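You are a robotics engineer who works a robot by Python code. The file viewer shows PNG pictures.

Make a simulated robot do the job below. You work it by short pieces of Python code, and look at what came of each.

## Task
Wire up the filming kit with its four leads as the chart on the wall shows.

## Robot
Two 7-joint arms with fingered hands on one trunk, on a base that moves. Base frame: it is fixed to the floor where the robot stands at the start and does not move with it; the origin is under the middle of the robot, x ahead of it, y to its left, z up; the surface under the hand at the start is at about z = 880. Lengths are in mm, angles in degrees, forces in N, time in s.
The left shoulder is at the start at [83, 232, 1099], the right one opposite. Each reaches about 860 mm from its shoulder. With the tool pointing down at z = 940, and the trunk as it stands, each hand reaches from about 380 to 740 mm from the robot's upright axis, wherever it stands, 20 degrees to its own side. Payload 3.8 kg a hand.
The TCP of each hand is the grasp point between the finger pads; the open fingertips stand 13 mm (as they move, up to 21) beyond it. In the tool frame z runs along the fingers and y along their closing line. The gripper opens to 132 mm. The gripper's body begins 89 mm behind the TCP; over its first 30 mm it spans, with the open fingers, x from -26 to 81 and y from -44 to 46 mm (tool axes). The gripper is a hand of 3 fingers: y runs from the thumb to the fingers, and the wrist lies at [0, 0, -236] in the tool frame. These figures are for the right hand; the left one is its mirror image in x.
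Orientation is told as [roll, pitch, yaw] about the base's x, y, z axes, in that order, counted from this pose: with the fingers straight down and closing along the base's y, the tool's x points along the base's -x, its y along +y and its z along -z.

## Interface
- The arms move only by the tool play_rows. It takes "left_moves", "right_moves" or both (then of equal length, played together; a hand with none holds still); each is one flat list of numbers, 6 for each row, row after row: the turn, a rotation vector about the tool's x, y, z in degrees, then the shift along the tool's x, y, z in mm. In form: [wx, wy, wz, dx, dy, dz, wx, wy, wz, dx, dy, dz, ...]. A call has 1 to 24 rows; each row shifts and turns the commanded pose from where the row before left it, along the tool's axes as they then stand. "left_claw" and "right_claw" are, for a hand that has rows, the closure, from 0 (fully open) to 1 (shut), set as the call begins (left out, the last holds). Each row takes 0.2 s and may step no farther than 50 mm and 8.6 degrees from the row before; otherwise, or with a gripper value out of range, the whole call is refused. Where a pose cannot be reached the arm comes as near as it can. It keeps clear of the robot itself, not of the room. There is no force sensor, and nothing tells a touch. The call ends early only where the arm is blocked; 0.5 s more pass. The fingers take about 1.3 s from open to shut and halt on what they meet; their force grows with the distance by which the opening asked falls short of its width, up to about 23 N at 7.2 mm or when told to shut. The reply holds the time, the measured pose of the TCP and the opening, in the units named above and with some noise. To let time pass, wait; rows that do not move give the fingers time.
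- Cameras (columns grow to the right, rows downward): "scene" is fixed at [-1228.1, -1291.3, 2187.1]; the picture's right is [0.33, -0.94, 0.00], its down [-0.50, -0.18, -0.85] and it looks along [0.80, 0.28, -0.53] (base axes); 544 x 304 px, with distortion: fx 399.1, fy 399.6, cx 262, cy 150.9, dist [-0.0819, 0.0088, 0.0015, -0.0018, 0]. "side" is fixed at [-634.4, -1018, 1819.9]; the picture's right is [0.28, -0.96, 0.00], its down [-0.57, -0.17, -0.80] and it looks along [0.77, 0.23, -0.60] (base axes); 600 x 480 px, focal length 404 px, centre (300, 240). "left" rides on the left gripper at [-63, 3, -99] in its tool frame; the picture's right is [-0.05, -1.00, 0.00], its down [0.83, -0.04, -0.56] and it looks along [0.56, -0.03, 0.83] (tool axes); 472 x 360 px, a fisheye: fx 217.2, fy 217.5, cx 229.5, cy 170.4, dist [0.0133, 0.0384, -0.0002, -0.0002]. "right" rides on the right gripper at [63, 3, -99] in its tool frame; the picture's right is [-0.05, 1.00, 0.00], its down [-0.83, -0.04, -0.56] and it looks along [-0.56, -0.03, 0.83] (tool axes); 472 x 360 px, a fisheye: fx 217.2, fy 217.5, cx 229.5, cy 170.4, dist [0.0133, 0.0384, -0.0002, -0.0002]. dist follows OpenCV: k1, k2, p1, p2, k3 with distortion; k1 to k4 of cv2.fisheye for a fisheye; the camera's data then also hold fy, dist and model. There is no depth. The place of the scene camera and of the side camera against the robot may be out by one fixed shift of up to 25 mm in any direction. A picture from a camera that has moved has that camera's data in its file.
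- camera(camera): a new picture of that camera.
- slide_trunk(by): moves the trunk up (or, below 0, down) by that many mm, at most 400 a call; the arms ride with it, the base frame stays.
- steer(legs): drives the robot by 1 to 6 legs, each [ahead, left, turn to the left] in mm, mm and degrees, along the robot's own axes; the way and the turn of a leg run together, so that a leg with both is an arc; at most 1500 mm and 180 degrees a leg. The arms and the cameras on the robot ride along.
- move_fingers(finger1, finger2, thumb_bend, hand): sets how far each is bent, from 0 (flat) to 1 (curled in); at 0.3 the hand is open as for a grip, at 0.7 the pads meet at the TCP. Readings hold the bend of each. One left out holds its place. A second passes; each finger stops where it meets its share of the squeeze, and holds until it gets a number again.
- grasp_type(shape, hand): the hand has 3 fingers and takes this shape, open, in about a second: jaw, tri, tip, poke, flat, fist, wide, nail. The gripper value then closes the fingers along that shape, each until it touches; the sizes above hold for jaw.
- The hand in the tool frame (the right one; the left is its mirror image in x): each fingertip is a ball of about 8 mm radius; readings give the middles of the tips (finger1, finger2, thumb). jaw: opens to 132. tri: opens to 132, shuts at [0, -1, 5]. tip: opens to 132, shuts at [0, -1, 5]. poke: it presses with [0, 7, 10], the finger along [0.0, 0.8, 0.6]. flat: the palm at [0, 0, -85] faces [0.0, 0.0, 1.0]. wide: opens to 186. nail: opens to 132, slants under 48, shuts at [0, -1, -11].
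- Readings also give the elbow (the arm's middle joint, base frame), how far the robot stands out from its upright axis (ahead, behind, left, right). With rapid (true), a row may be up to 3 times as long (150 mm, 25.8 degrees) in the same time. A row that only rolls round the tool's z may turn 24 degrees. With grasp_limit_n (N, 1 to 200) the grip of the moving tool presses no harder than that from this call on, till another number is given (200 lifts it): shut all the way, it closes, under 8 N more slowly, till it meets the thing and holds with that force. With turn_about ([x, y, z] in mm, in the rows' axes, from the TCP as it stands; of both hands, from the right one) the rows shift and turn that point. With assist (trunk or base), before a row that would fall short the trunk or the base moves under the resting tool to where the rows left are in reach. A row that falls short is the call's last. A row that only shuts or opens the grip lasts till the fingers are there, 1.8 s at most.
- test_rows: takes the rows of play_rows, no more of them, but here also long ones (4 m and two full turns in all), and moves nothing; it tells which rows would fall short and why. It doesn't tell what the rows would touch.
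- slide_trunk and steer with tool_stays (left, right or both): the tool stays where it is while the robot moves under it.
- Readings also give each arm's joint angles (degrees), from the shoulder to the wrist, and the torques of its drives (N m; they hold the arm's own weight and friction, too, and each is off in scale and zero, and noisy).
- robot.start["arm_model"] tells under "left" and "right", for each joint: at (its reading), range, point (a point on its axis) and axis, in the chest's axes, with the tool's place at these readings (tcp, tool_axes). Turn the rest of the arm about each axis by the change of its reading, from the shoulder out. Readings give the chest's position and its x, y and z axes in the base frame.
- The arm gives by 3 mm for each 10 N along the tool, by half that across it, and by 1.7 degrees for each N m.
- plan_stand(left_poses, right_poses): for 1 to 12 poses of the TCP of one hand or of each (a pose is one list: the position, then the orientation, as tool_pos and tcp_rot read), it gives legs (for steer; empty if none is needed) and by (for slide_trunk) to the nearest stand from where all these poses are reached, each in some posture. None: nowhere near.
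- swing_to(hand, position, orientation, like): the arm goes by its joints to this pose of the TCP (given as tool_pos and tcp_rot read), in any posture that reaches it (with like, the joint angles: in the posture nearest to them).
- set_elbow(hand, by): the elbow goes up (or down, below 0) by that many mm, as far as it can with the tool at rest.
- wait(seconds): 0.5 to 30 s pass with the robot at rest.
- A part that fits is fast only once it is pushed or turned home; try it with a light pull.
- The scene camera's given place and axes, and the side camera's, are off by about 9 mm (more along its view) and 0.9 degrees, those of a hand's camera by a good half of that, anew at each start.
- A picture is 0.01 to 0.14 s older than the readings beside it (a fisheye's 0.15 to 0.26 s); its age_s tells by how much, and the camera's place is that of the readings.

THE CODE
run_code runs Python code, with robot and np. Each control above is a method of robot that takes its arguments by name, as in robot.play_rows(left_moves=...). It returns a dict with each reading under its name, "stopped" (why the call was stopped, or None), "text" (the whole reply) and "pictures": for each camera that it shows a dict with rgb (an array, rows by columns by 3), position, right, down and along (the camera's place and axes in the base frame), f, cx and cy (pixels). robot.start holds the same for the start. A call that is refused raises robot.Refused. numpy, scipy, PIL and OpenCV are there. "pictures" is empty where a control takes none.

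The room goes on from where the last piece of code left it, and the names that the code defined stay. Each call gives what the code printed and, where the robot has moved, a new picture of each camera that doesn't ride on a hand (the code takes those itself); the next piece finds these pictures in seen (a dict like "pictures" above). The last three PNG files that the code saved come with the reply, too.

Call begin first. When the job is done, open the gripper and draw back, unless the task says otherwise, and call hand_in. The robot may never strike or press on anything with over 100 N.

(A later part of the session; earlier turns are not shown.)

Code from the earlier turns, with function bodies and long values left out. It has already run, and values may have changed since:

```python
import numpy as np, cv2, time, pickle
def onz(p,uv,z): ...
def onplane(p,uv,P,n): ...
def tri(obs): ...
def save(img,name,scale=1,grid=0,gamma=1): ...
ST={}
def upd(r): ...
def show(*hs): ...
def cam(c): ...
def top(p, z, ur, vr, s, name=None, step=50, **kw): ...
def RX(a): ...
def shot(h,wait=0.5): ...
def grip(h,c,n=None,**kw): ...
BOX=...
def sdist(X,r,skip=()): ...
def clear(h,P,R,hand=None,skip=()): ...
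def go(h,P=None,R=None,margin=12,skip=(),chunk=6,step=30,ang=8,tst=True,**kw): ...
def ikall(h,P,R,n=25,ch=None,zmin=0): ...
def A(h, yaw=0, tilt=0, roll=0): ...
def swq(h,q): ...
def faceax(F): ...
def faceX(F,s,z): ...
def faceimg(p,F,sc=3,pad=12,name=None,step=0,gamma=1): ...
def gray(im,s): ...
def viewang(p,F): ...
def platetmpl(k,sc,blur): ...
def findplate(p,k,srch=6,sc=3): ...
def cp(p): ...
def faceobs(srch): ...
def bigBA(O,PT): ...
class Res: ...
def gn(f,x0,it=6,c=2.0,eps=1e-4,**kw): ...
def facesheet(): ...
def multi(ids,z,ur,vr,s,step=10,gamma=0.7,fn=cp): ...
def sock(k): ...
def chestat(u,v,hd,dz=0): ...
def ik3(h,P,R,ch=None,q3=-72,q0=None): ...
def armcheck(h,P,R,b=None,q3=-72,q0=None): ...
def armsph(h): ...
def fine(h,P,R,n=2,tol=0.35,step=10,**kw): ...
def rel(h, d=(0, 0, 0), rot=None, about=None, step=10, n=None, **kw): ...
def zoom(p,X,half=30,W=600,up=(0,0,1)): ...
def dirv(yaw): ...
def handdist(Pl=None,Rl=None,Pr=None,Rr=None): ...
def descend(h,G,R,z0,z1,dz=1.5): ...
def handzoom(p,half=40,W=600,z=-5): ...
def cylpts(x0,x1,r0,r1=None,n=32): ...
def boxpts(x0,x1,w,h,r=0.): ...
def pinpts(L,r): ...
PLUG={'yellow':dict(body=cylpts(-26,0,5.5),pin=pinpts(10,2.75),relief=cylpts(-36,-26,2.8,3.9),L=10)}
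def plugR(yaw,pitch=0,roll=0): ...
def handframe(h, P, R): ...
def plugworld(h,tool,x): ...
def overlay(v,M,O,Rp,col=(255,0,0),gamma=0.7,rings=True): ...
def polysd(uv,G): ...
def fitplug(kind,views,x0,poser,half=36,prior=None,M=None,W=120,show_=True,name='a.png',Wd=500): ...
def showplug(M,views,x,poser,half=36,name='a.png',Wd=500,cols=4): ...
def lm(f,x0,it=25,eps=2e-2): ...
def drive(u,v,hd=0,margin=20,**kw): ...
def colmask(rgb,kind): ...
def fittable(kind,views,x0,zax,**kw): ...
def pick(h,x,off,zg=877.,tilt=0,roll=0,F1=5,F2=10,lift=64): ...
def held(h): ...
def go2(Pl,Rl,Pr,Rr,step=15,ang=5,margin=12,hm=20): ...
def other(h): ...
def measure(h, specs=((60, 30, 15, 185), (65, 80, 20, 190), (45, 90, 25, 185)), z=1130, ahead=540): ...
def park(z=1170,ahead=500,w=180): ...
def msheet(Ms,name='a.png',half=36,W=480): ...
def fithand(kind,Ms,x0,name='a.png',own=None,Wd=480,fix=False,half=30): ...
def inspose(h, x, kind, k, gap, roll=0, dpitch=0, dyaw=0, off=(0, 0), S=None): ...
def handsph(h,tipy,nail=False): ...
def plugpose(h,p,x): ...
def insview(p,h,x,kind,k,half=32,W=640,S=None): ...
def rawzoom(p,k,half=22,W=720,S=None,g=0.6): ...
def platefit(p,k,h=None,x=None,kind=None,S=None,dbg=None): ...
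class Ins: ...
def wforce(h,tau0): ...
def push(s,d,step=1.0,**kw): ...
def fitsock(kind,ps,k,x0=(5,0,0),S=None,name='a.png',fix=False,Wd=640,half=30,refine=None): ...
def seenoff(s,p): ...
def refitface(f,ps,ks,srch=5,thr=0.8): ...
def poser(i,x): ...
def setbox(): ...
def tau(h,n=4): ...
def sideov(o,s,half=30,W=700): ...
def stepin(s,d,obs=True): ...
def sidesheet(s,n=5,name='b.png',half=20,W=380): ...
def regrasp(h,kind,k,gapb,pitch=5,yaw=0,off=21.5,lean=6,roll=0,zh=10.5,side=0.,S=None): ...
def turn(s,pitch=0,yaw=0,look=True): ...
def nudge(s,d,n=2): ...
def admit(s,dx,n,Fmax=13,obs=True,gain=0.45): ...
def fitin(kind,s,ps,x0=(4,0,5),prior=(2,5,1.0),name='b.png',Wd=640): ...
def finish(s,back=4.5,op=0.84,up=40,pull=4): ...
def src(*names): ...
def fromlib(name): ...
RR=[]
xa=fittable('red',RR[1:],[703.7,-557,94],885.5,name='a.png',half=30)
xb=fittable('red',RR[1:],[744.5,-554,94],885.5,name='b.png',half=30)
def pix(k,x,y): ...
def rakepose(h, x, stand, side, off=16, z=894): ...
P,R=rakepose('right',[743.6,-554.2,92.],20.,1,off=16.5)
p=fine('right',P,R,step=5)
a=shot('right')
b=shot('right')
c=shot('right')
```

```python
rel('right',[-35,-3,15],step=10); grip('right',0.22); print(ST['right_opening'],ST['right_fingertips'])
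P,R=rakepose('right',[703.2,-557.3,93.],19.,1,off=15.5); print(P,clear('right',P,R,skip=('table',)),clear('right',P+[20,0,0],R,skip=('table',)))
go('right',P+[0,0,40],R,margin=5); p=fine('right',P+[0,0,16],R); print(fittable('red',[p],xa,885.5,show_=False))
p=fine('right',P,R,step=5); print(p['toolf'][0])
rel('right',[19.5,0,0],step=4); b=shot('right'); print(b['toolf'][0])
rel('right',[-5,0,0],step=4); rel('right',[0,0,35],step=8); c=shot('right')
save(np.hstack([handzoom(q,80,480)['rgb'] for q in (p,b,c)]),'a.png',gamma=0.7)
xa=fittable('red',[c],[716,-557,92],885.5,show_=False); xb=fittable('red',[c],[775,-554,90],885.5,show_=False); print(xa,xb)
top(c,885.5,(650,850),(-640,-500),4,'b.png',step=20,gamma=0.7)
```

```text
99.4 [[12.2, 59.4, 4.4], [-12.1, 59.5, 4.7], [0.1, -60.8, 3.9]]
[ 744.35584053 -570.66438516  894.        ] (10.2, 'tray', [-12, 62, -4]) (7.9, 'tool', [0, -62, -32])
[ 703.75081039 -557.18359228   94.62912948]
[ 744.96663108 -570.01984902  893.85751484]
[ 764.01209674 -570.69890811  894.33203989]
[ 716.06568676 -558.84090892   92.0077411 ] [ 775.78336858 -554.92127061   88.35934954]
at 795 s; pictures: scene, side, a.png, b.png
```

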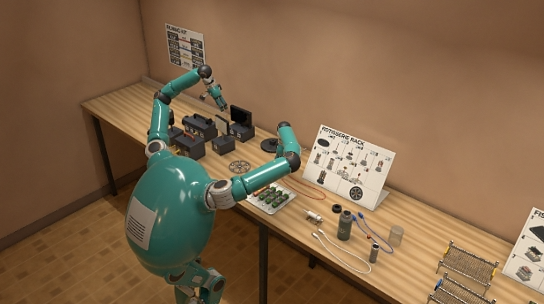

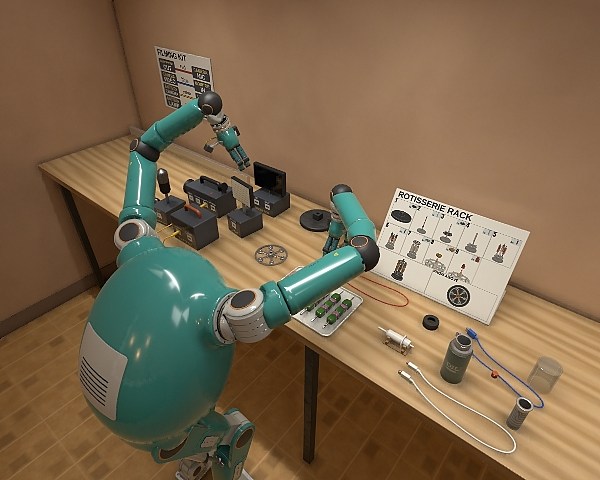

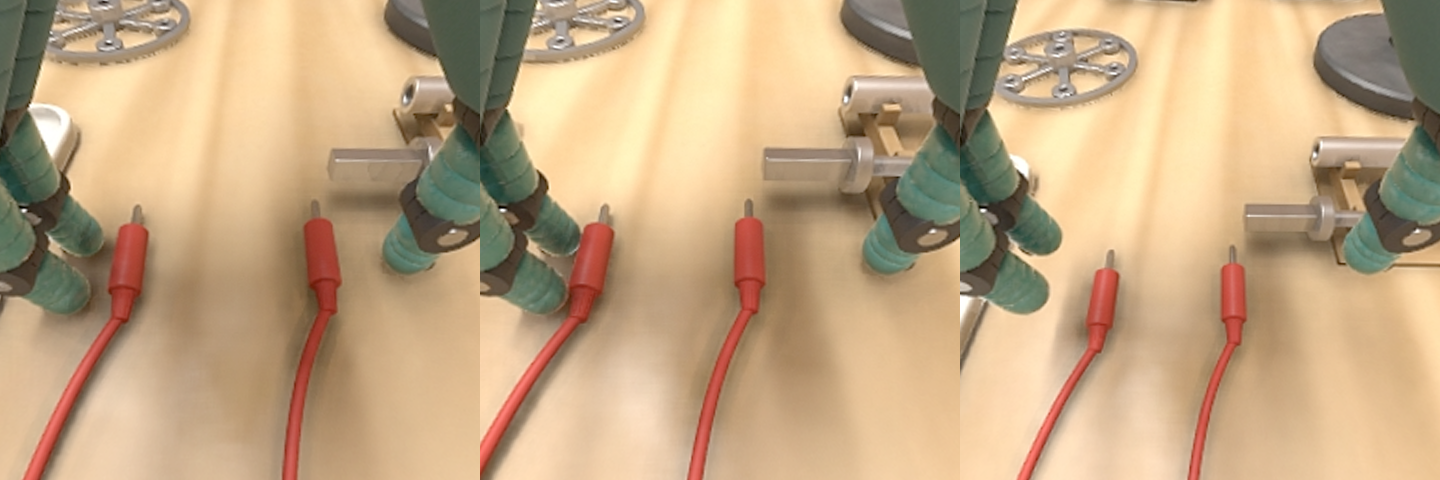

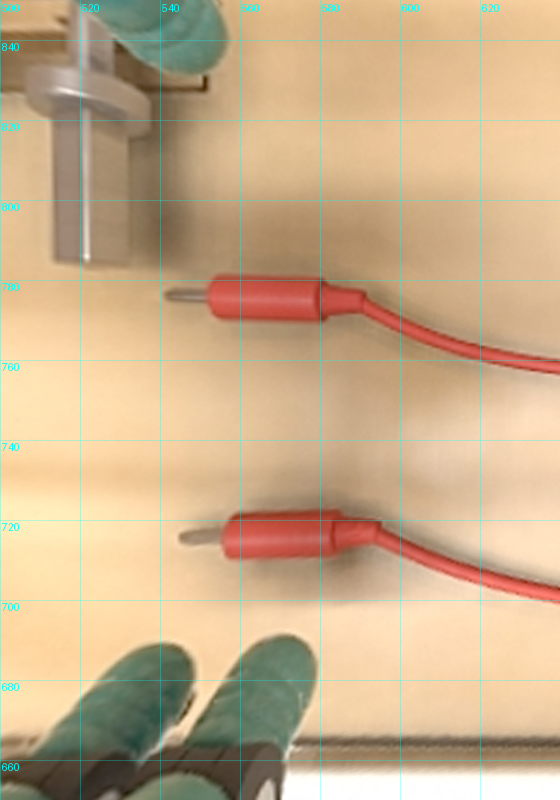

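```python
go('right',[720,-590,1050],A('right',60,0)); go('right',[620,-660,1160],A('right',20,5))
upd(robot.grasp_type(shape='nail',hand='right')); grip('right',0.82)
drive(170,-590,0)
print(armcheck('left',[716,-580,877],A('left',92)),armcheck('right',[776,-576,877],A('right',88)),armcheck('left',[690,-400,960],A('left',92)))
go('left',[680,-480,1100],A('left',50,5))
grip('left',0.82)
go('left',[716,-580,960],A('left',92,0)); LR=[shot('left')]
p=fine('left',[716.5,-580,912],A('left',92,0)); LR.append(p); show()
xa=fittable('red',LR,xa,885.5,name='a.png'); print(xa)
save(p['rgb'],'b.png',2,gamma=0.7)
```

```text
([114, 36, -72, 79, 91, -93, 70], np.float64(0.0), [579.0, -315.0, 1098.0], 86, 'sign2') ([116, 27, -72, 56, 90, -93, -124], np.float64(0.0), [577.0, -799.0, 1097.0], 44, 'sign2') ([118, 68, -72, 99, 103, -96, 61], np.float64(0.0), [512.0, -163.0, 1158.0], 83, 'panel')
move off by [ 0.6 -4.9 -0.7] 0.4
move off by [-2.2  1.9  2.4] 0.2
left pos [ 717.  -579.4  911.1] rpy [  0.2   0.3 -88. ] open 23.2 q [128, 39, -89, 78, 106, -84, 68] elb [ 566. -321. 1171.]
right pos [ 618.5 -824.6 1162.3] rpy [-0.2 -5.5 19.9] open 22.8 q [151, 80, -83, 96, 121, -108, -57] elb [  419. -1033.  1265.]
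base [ 169. -584.] -0.3 trunk [-378.0, 104.0] t 812.9
[ 716.16030103 -558.07607279   91.70054039]
at 813 s; pictures: scene, side, a.png, b.png
```

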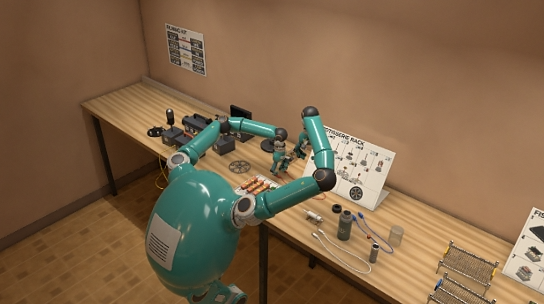

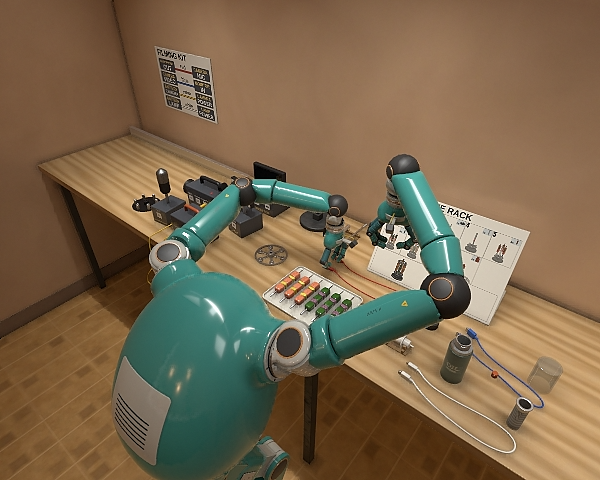

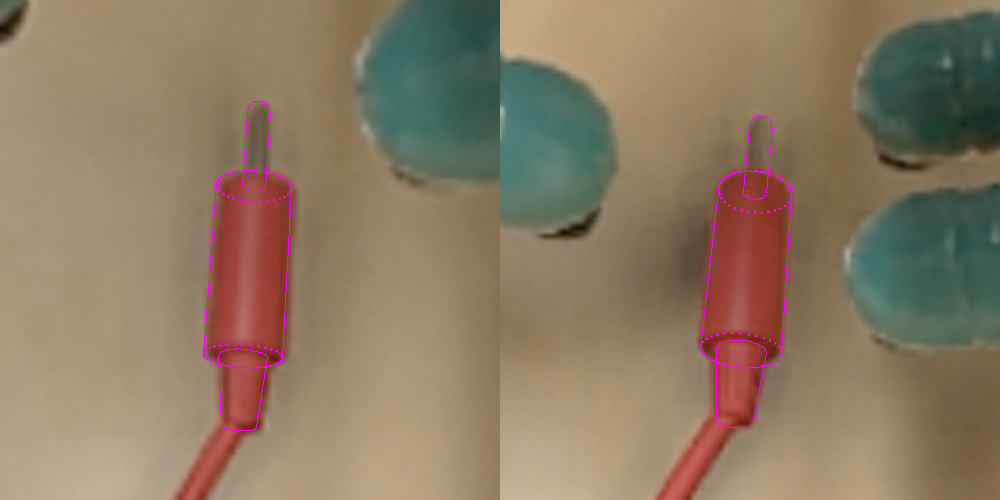

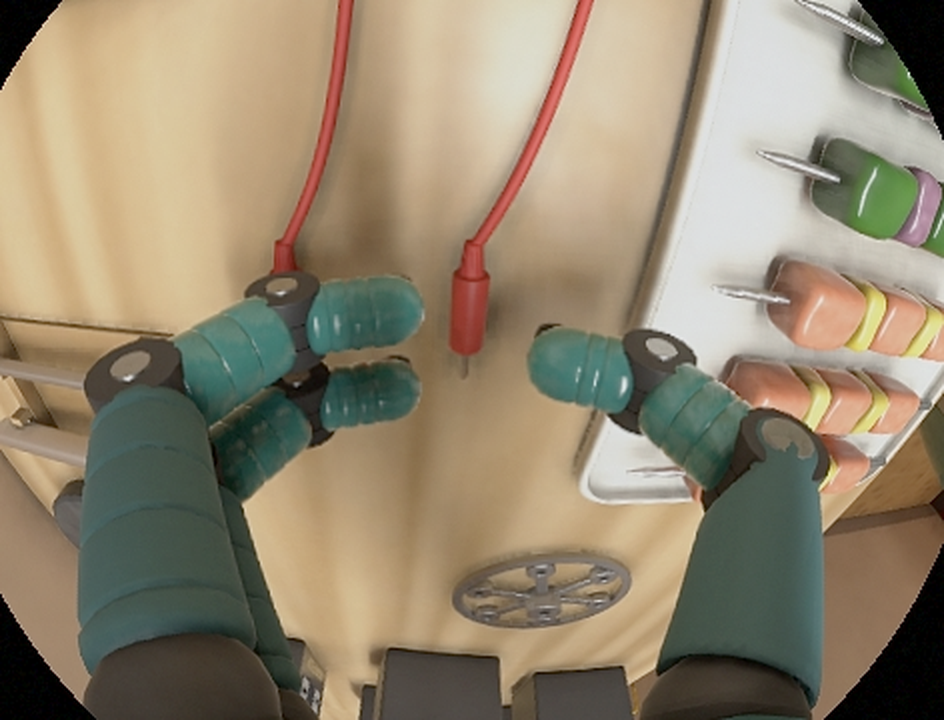

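```python
print(clear('left',[717.8,-578.5,877],A('left',91.7),skip=('table',)))
d=pick('left',xa,20.5,zg=876.8,lift=56)
held('left'); show('left')
```

```text
(2.6, 'tray', [0, -43, -20])
down [ 716.2 -578.6  877.2] [ 717.8 -578.5    0. ]
shut 5.7 [[-12.5, 8.9, -11.5], [12.5, 9.5, -11.0], [0.1, -12.7, -12.0]]
lifted 5.6 [[-12.5, 8.9, -11.5], [12.5, 9.5, -11.0], [0.1, -12.7, -12.0]]
firm 5.1 [[-11.7, 8.1, -11.3], [12.1, 10.7, -11.3], [0.1, -12.7, -12.0]]
left pos [ 717.5 -578.8  934.3] rpy [ -0.   -0.6 -88.6] open 5.1 q [129, 40, -87, 78, 108, -86, 66] elb [ 564. -320. 1182.]
base [ 169. -584.] -0.3 trunk [-378.0, 104.0] t 823.9
at 824 s; pictures: scene, side, a.png
```

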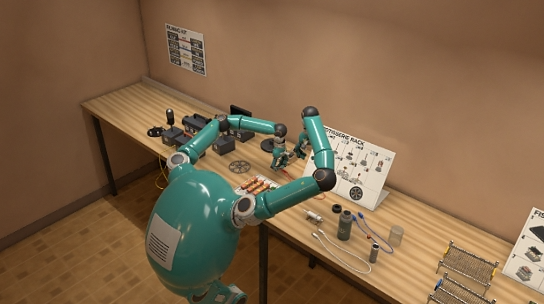

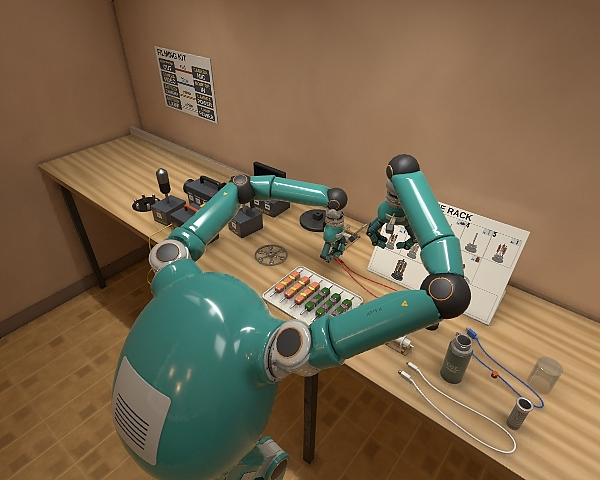

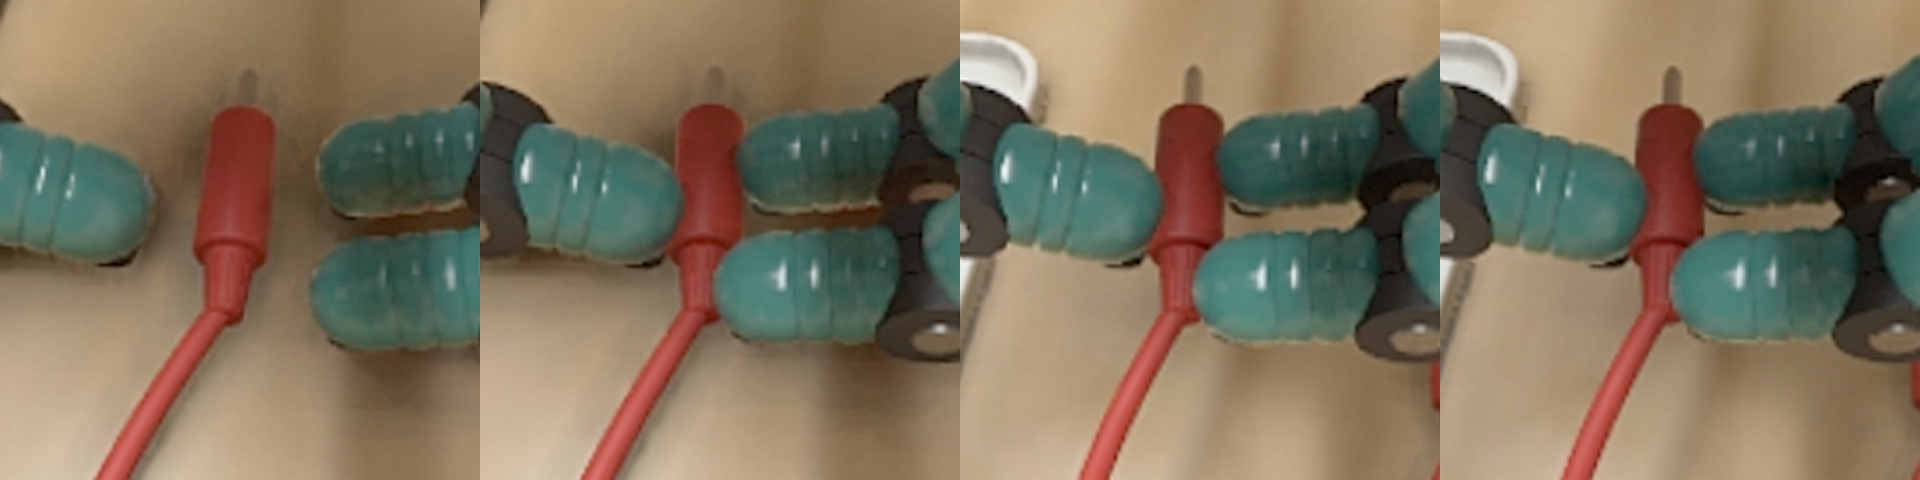

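```python
go('left',[712,-540,965],A('left',92),step=12); go('left',[690,-400,975],A('left',85),step=15); held('left')
go('right',[720,-640,1060],A('right',60,0))
print(handdist(None,None,np.array([776,-576,877.]),A('right',88)))
go('right',[770,-580,965],A('right',88,0)); R2=[shot('right')]
save(R2[0]['rgb'],'b.png',2,gamma=0.7)
xb=fittable('red',R2,xb,885.5,name='a.png'); print(xb); show()
```

```text
80.4
[ 776.33327317 -558.14867482   88.28345716]
left pos [ 688.2 -400.4  973.9] rpy [  0.2  -0.1 -94.6] open 5.0 q [129, 69, -86, 98, 109, -90, 52] elb [ 499. -167. 1200.]
right pos [ 769.6 -578.6  965.6] rpy [ 0.  -0.1 87.6] open 22.8 q [129, 29, -83, 54, 105, -94, -126] elb [ 565. -796. 1174.]
base [ 169. -584.] -0.3 trunk [-378.0, 104.0] t 833.2
at 833 s; pictures: scene, side, b.png, a.png
```

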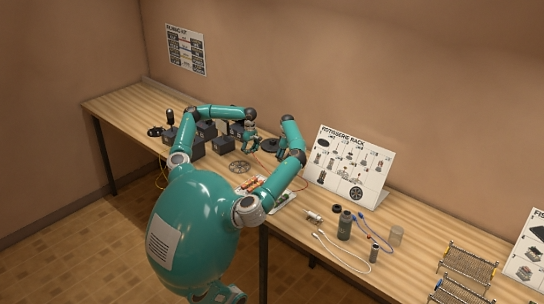

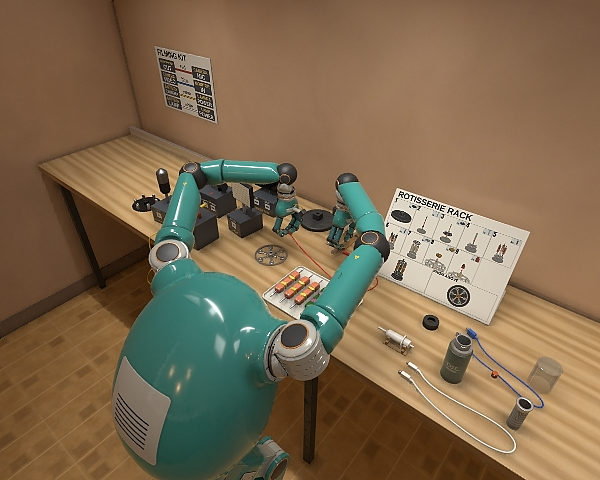

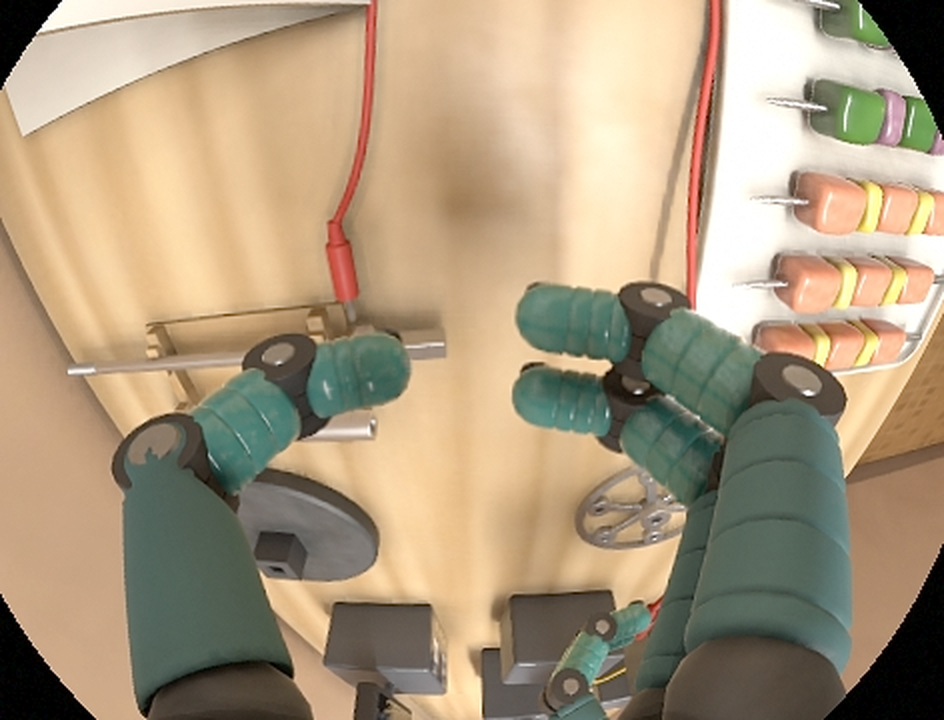

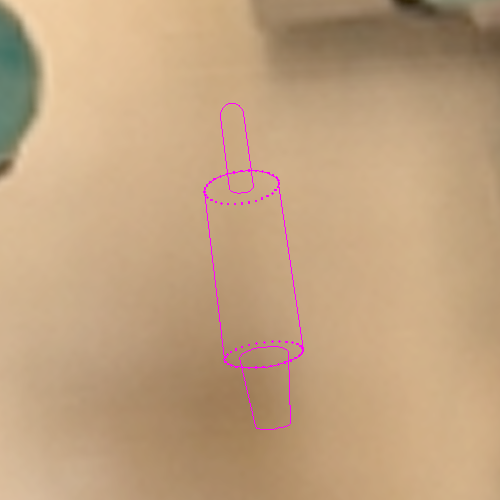

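```python
p=R2[0]; X=onz(p,(346/2,297/2),885.5); print(X)
xb=fittable('red',[p],[X[0],X[1],95],885.5,name='a.png'); print(xb)
upd(robot.wait(seconds=2)); p=shot('right'); print(fittable('red',[p],xb,885.5,show_=False))
top(p,884,(660,920),(-760,-480),4,'b.png',step=20,gamma=0.7)
```

```text
[ 825.68905338 -551.96629663  885.5       ]
[ 825.17316209 -552.91605592   87.33706417]
[ 826.12396364 -553.00026983   87.52857718]
at 837 s; pictures: scene, side, a.png, b.png
```

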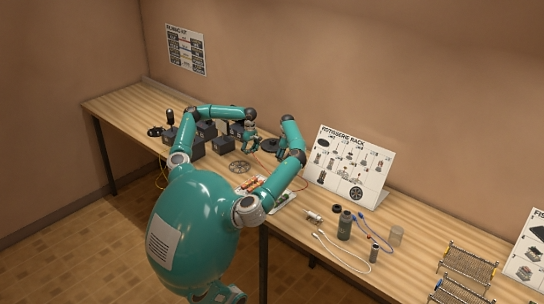

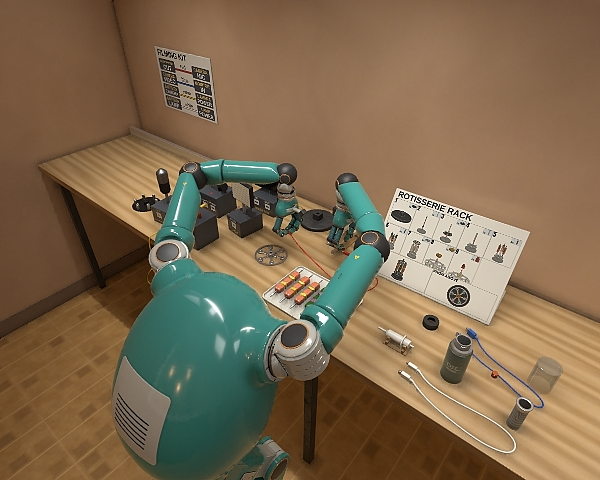

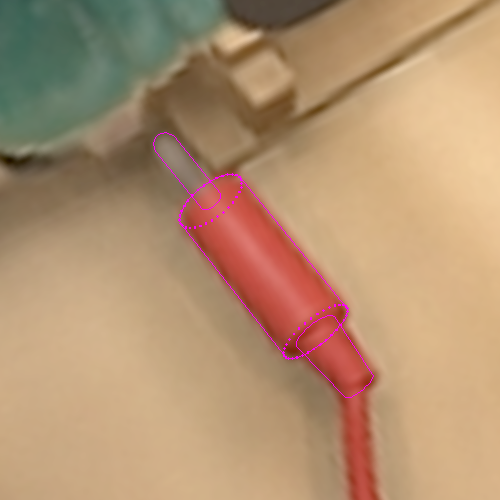

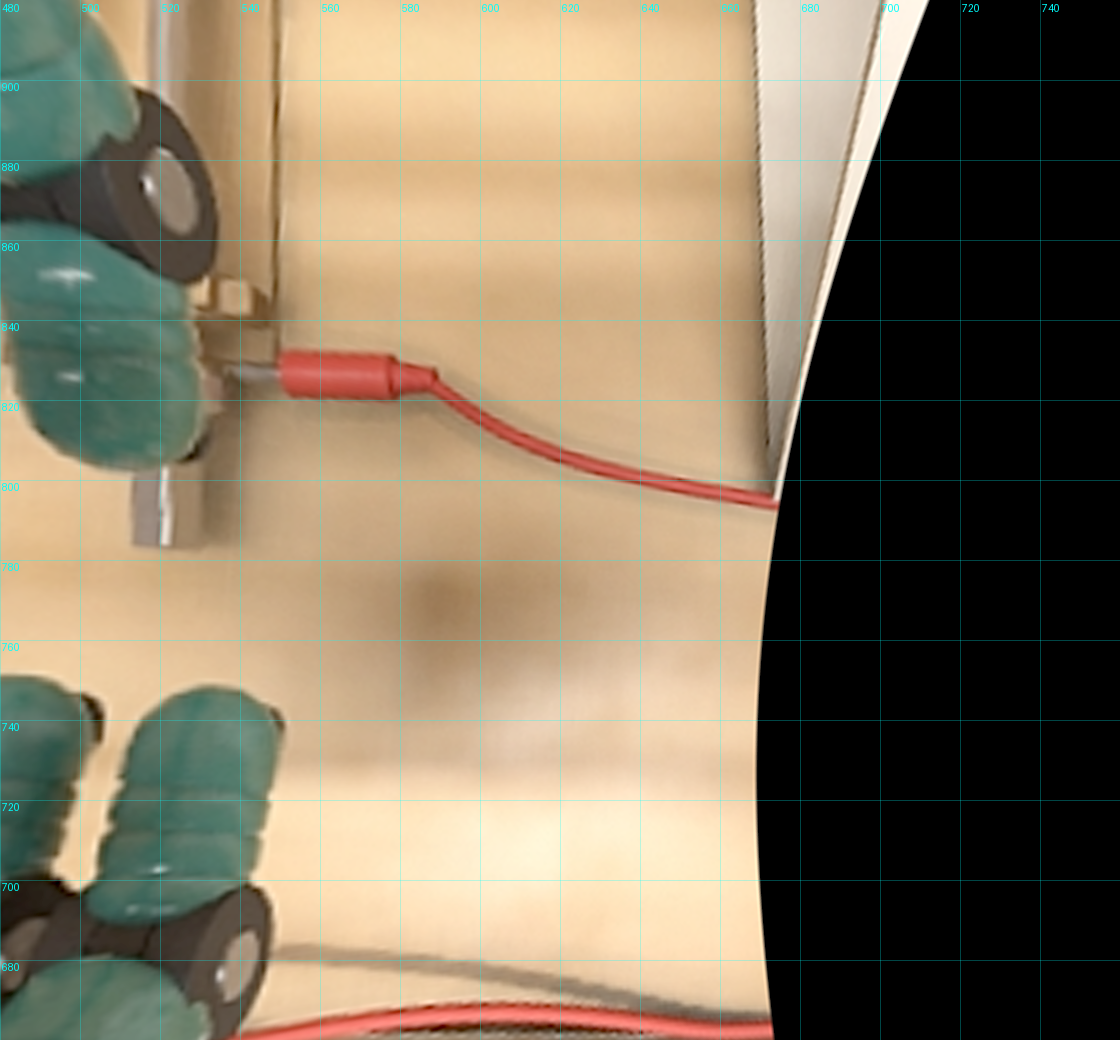

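```python
drive(183,-500,0,tool_stays='both'); held('left'); show()
BOX['sign']=(797,1000,-1110,-670,880,950,0); BOX['sign2']=(815,1000,-1110,-670,950,1200,0); BOX['tool']=(828,1010,-549,-463,880,912,0)
Pg=np.array([823.6,-573.5,877]); R=A('right',87.4); print(clear('right',Pg,R,skip=('table',)),armcheck('right',Pg,R))
go('right',Pg+[0,0,75],R,margin=8); R2=[shot('right')]
p=fine('right',Pg+[0,0,35],R); R2.append(p)
xb=fittable('red',R2,xb,885.5,name='a.png'); print(xb); save(p['rgb'],'b.png',2,gamma=0.7); show('right')
```

```text
left pos [ 688.7 -401.7  975.5] rpy [  0.2   0.1 -94.7] open 5.0 q [130, 58, -84, 97, 110, -89, 62] elb [ 544. -140. 1206.]
right pos [ 769.2 -582.2  967.3] rpy [-0.3 -0.3 87.8] open 22.8 q [126, 46, -82, 72, 105, -93, -124] elb [ 572. -803. 1178.]
base [ 177. -502.] -0.3 trunk [-382.0, 99.0] t 839.3
(10.5, 'shaft', [-12, 43, -20]) ([114, 34, -72, 54, 90, -93, -133], np.float64(0.0), [590.0, -760.0, 1099.0], 21, 'sign2')
right pos [ 825.  -573.2  951.2] rpy [ 0.3  0.1 87.4] open 22.8 q [125, 35, -82, 48, 102, -95, -136] elb [ 584. -742. 1159.]
base [ 177. -502.] -0.3 trunk [-382.0, 99.0] t 840.2
Traceback (most recent call last):
  File "code115", line 4, in <module>
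    go('right',Pg+[0,0,75],R,margin=8); R2=[shot('right')]
    ~~^^^^^^^^^^^^^^^^^^^^^^^^^^^^^^^^
Halt: arm near (np.float64(23.1179594705648), 'sign2', np.int64(24))
at 840 s; pictures: scene, side
```

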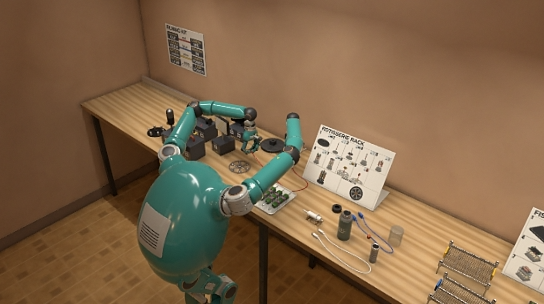

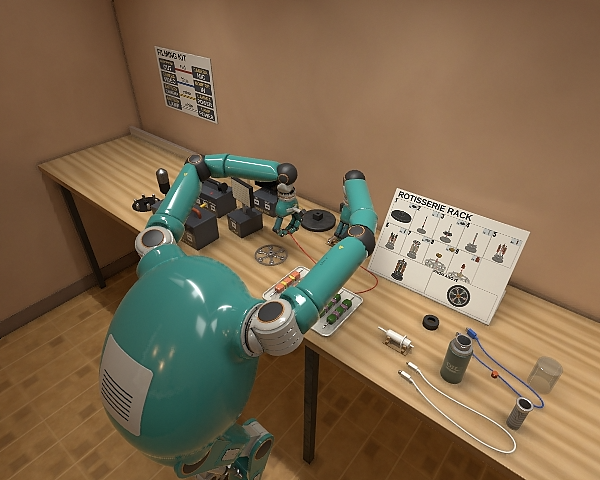

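```python
ps=cam('side')
for uv in[(398,187),(368,270)]: print(onplane(ps,uv,np.array([0,-671,0.]),np.array([0,1,0.])))
print(onplane(RR[1],((903-708)/1.5,231/1.5),np.array([0,-671,0.]),np.array([0,1,0.])),onplane(RR[1],((765-708)/1.5,470/1.5),np.array([0,-671,0.]),np.array([0,1,0.])))
BOX['sign2']=(815,1000,-1110,-670,950,1030,0); BOX['sign3']=(835,1000,-1110,-670,1030,1200,0)
print(sdist(*armsph('right')))
R2=[shot('right')]
p=fine('right',Pg+[0,0,35],R); R2.append(p)
xb=fittable('red',R2,xb,885.5,name='a.png'); print(xb); save(p['rgb'],'b.png',2,gamma=0.7); show('right')
```

```text
[ 972.91601936 -671.         1139.41292721]
[ 831.40854023 -671.          858.71819421]
[ 798.10415359 -671.          884.3188366 ] [ 979.98047318 -671.         1022.48062057]
(np.float64(34.75363444974566), 'sign3', np.int64(25))
[ 825.83626289 -553.70377046   87.77250772]
right pos [ 823.8 -574.1  910.6] rpy [ 0.1  0.1 87.4] open 22.8 q [123, 36, -85, 52, 102, -90, -135] elb [ 588. -755. 1141.]
base [ 177. -502.] -0.3 trunk [-382.0, 99.0] t 844.1
at 844 s; pictures: scene, side, a.png, b.png
```

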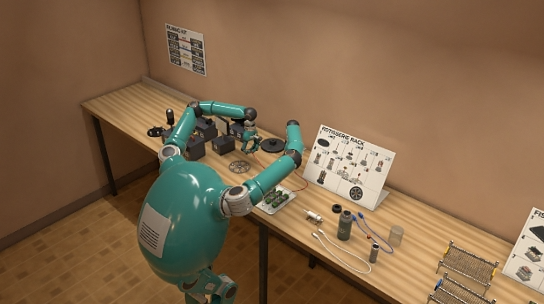

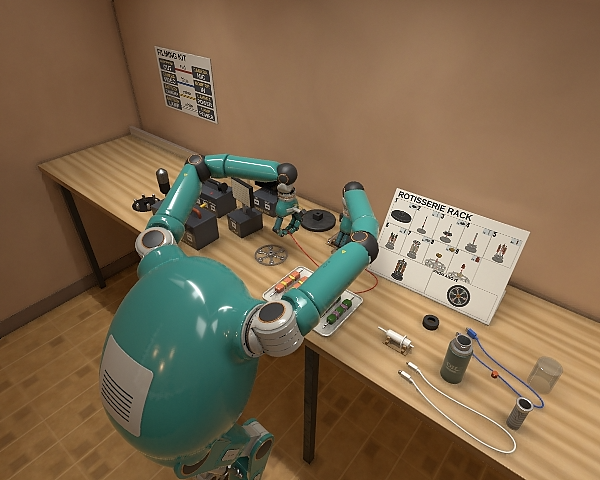

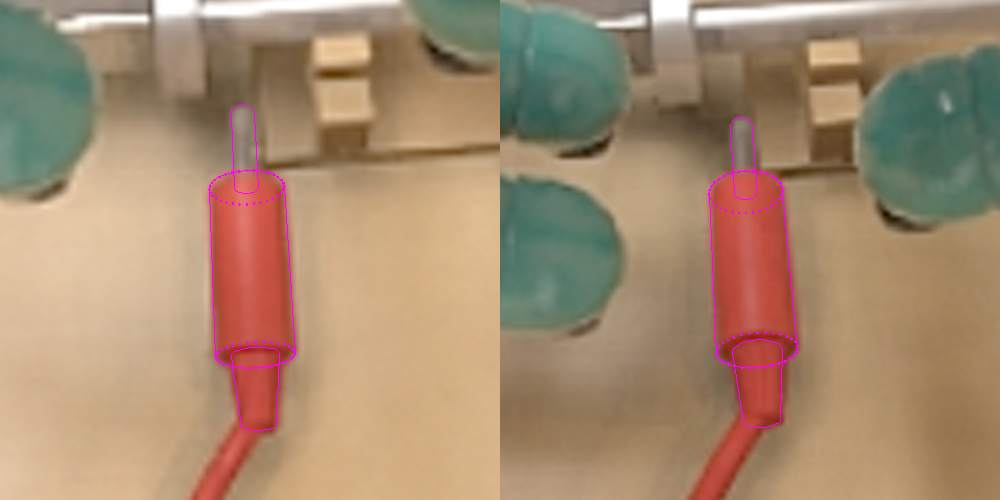

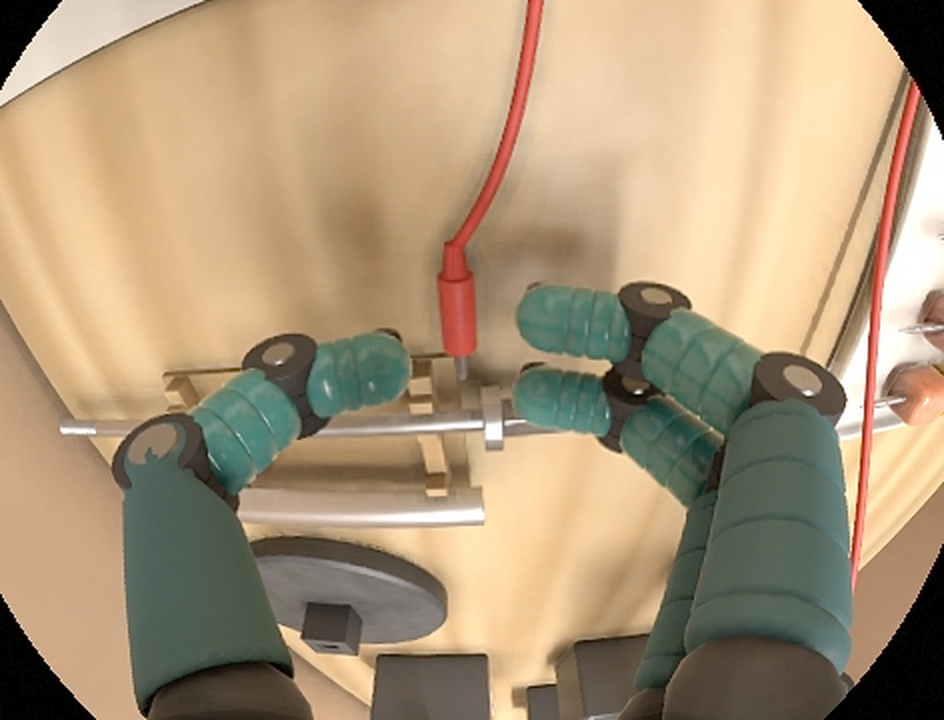

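```python
BOX['sign2']=(830,1000,-1110,-670,950,1030,0); BOX['sign3']=(870,1000,-1110,-670,1030,1200,0)
d=pick('right',xb,20.5,zg=876.8,lift=56)
held('left'); held('right'); show()
```

```text
down [ 824.4 -574.2  877.8] [ 824.  -574.1    0. ]
shut 5.1 [[11.3, 9.2, -11.5], [-11.4, 9.7, -10.5], [0.0, -13.8, -11.9]]
lifted 4.7 [[11.3, 9.2, -11.5], [-11.4, 9.7, -10.5], [-0.3, -12.6, -11.8]]
firm 4.1 [[12.6, 7.8, -10.8], [-11.4, 9.7, -10.5], [-0.3, -12.6, -11.8]]
left pos [ 687.6 -401.2  973.8] rpy [  0.3   0.  -94.8] open 5.0 q [131, 58, -84, 97, 110, -90, 62] elb [ 542. -140. 1203.]
right pos [ 824.1 -575.6  931.4] rpy [ 0.2  0.1 87.9] open 4.1 q [125, 36, -85, 52, 104, -92, -136] elb [ 584. -751. 1150.]
base [ 177. -502.] -0.3 trunk [-382.0, 99.0] t 854.6
at 855 s; pictures: scene, side, a.png
```

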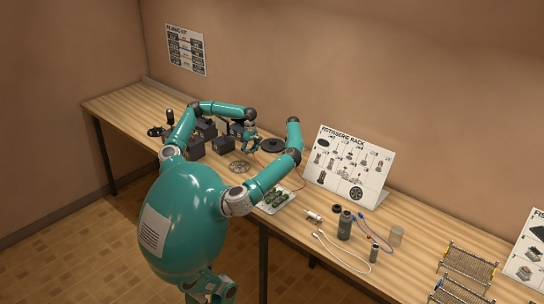

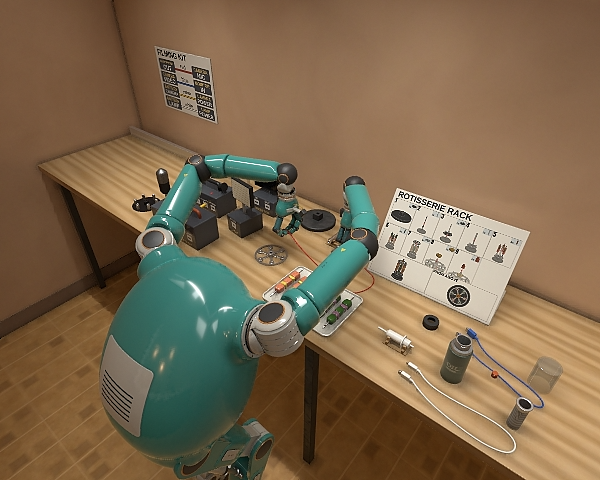

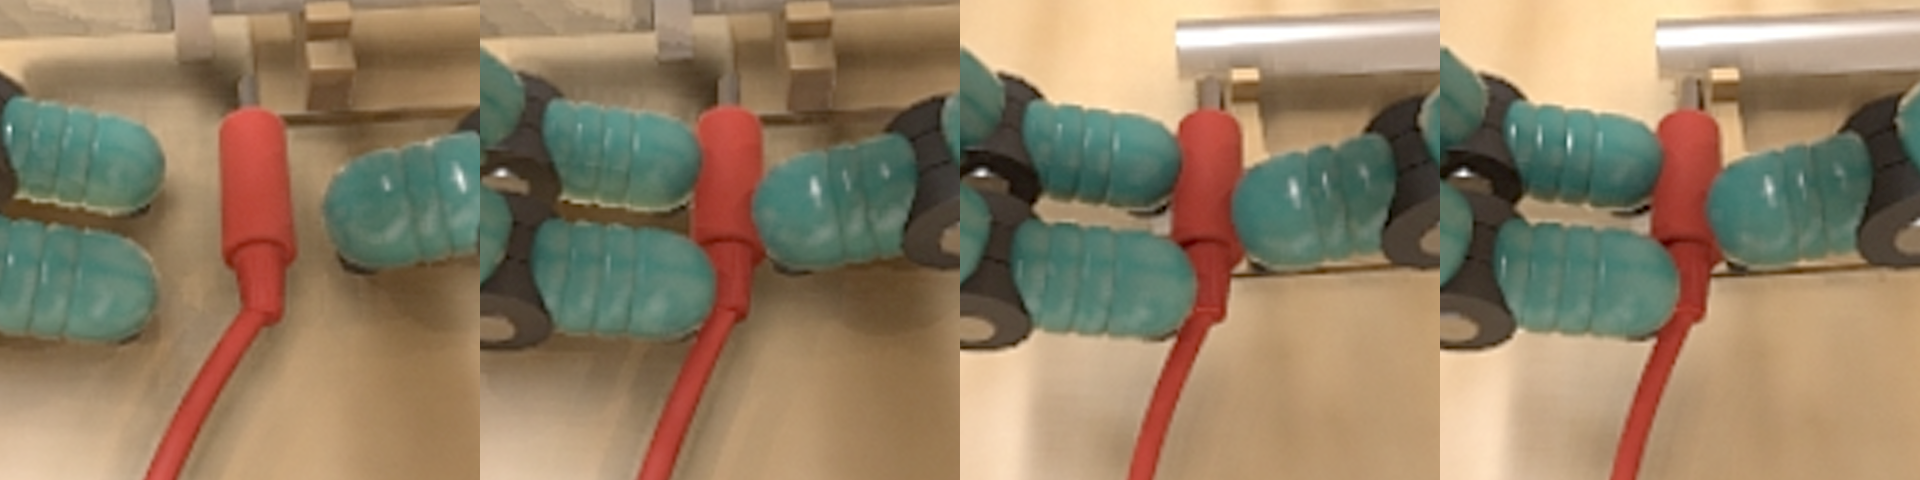

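```python
go('right',[800,-590,1010],A('right',85,3),step=12,margin=10); held('right')
go2([700,-410,1090],A('left',60,10),[760,-630,1100],A('right',65,10),step=12,ang=4); held('left'); held('right')
a=cam('side')
go2([700,-410,1210],A('left',20,22),[715,-680,1210],A('right',35,22),step=12,ang=4); held('left'); held('right')
b=cam('side'); show()
save(np.hstack([a['rgb'][100:400,150:500],b['rgb'][100:400,150:500]]),'a.png',2)
```

```text
left pos [ 699.3 -411.1 1209.6] rpy [   0.    22.  -160.2] open 5.0 q [151, 51, -76, 81, 102, -110, -8] elb [ 507. -193. 1305.]
right pos [ 714.4 -681.9 1209.6] rpy [ -0.1 -22.   35.4] open 3.6 q [144, 72, -73, 84, 112, -99, -74] elb [ 471. -917. 1269.]
base [ 177. -502.] -0.3 trunk [-382.0, 99.0] t 863.4
at 864 s; pictures: scene, side, a.png
```

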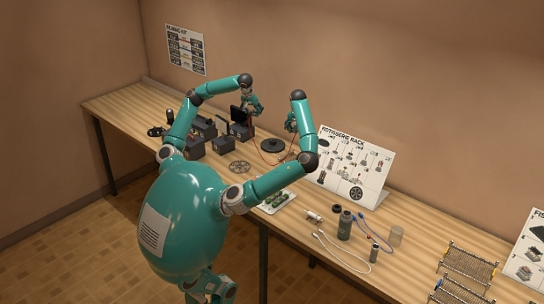

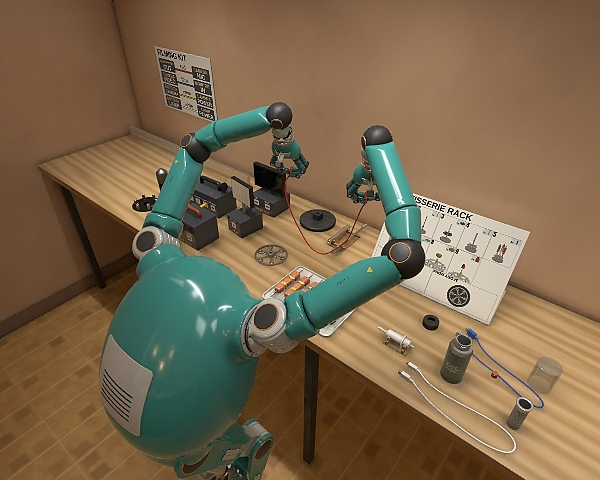

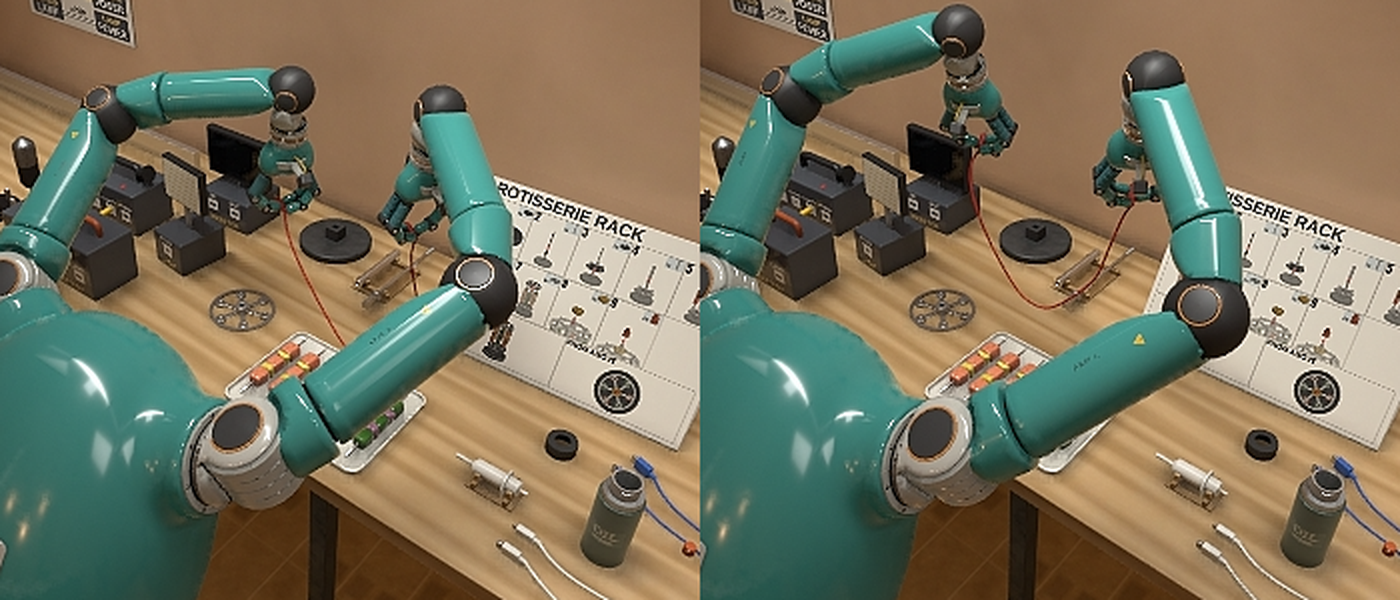

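```python
drive(-200,-400,0); held('left'); held('right')
print(park(1170,500,170)); held('left'); held('right')
ML=measure('left'); held('left'); held('right')
XL=fithand('red',ML,[20.5,1.5,9,0,0,0],name='a.png')
```

```text
157.0
36.4 4.7 3.6
37.5 4.7 3.6
50.3 4.7 3.6
left [19.91  3.07  9.85  3.67  3.75 -0.  ] view offs [ 0.06  0.12 -0.03  0.02 -0.08 -0.12] tip [33.85  3.97 10.77]
at 880 s; pictures: scene, side, a.png
```

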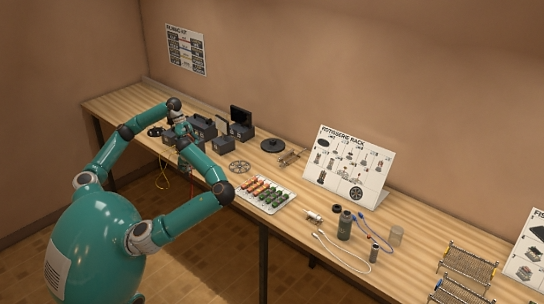

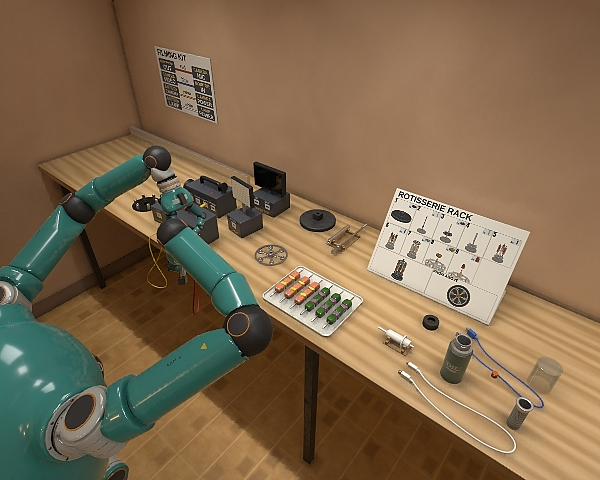

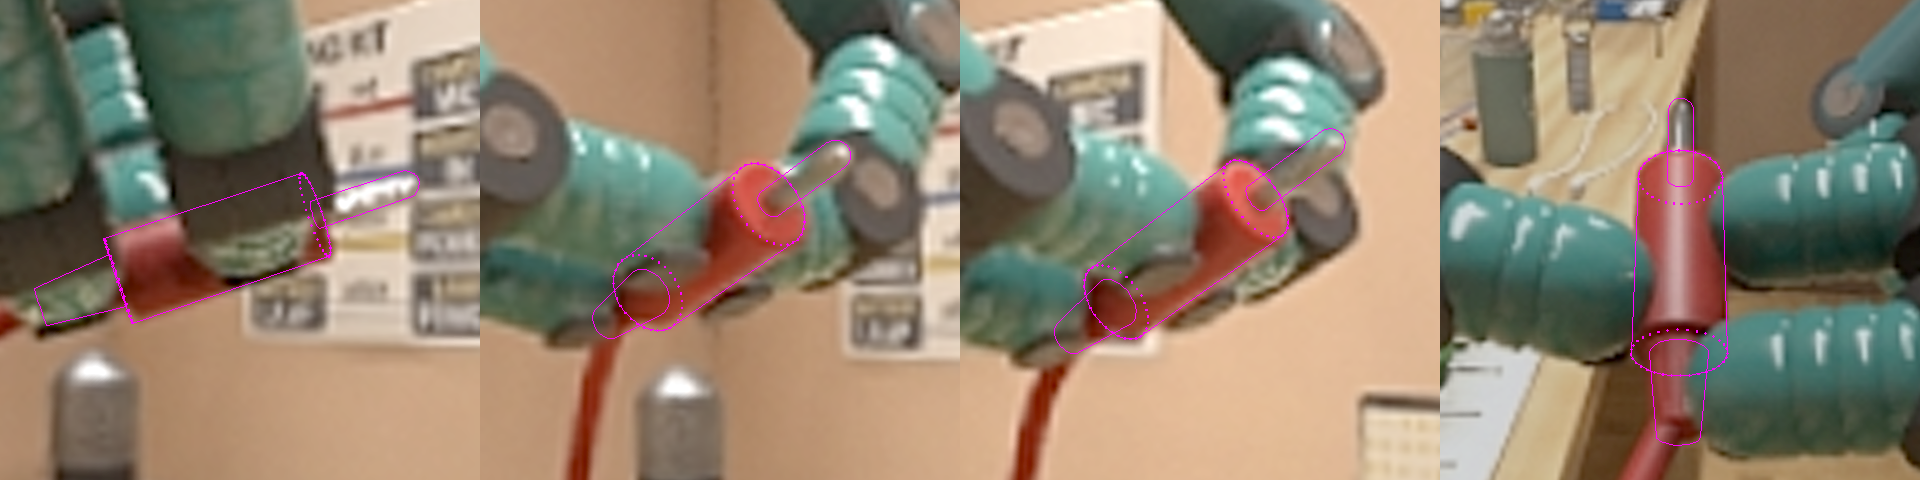

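```python
print(park(1170,500,170)); MR=measure('right'); held('left'); held('right')
XR=fithand('red',MR,[20.5,-1.5,9,0,0,0],name='a.png')
print(park(1170,500,170))
```

```text
57.8
36.3 3.8 4.4
39.6 3.8 4.4
50.0 3.8 4.4
right [20.39 -2.73  7.51 -5.34 -0.74  0.  ] view offs [ 0.01 -0.53 -0.01 -0.07 -0.1   0.34] tip [34.33 -4.03  7.33]
58.1
at 897 s; pictures: scene, side, a.png
```

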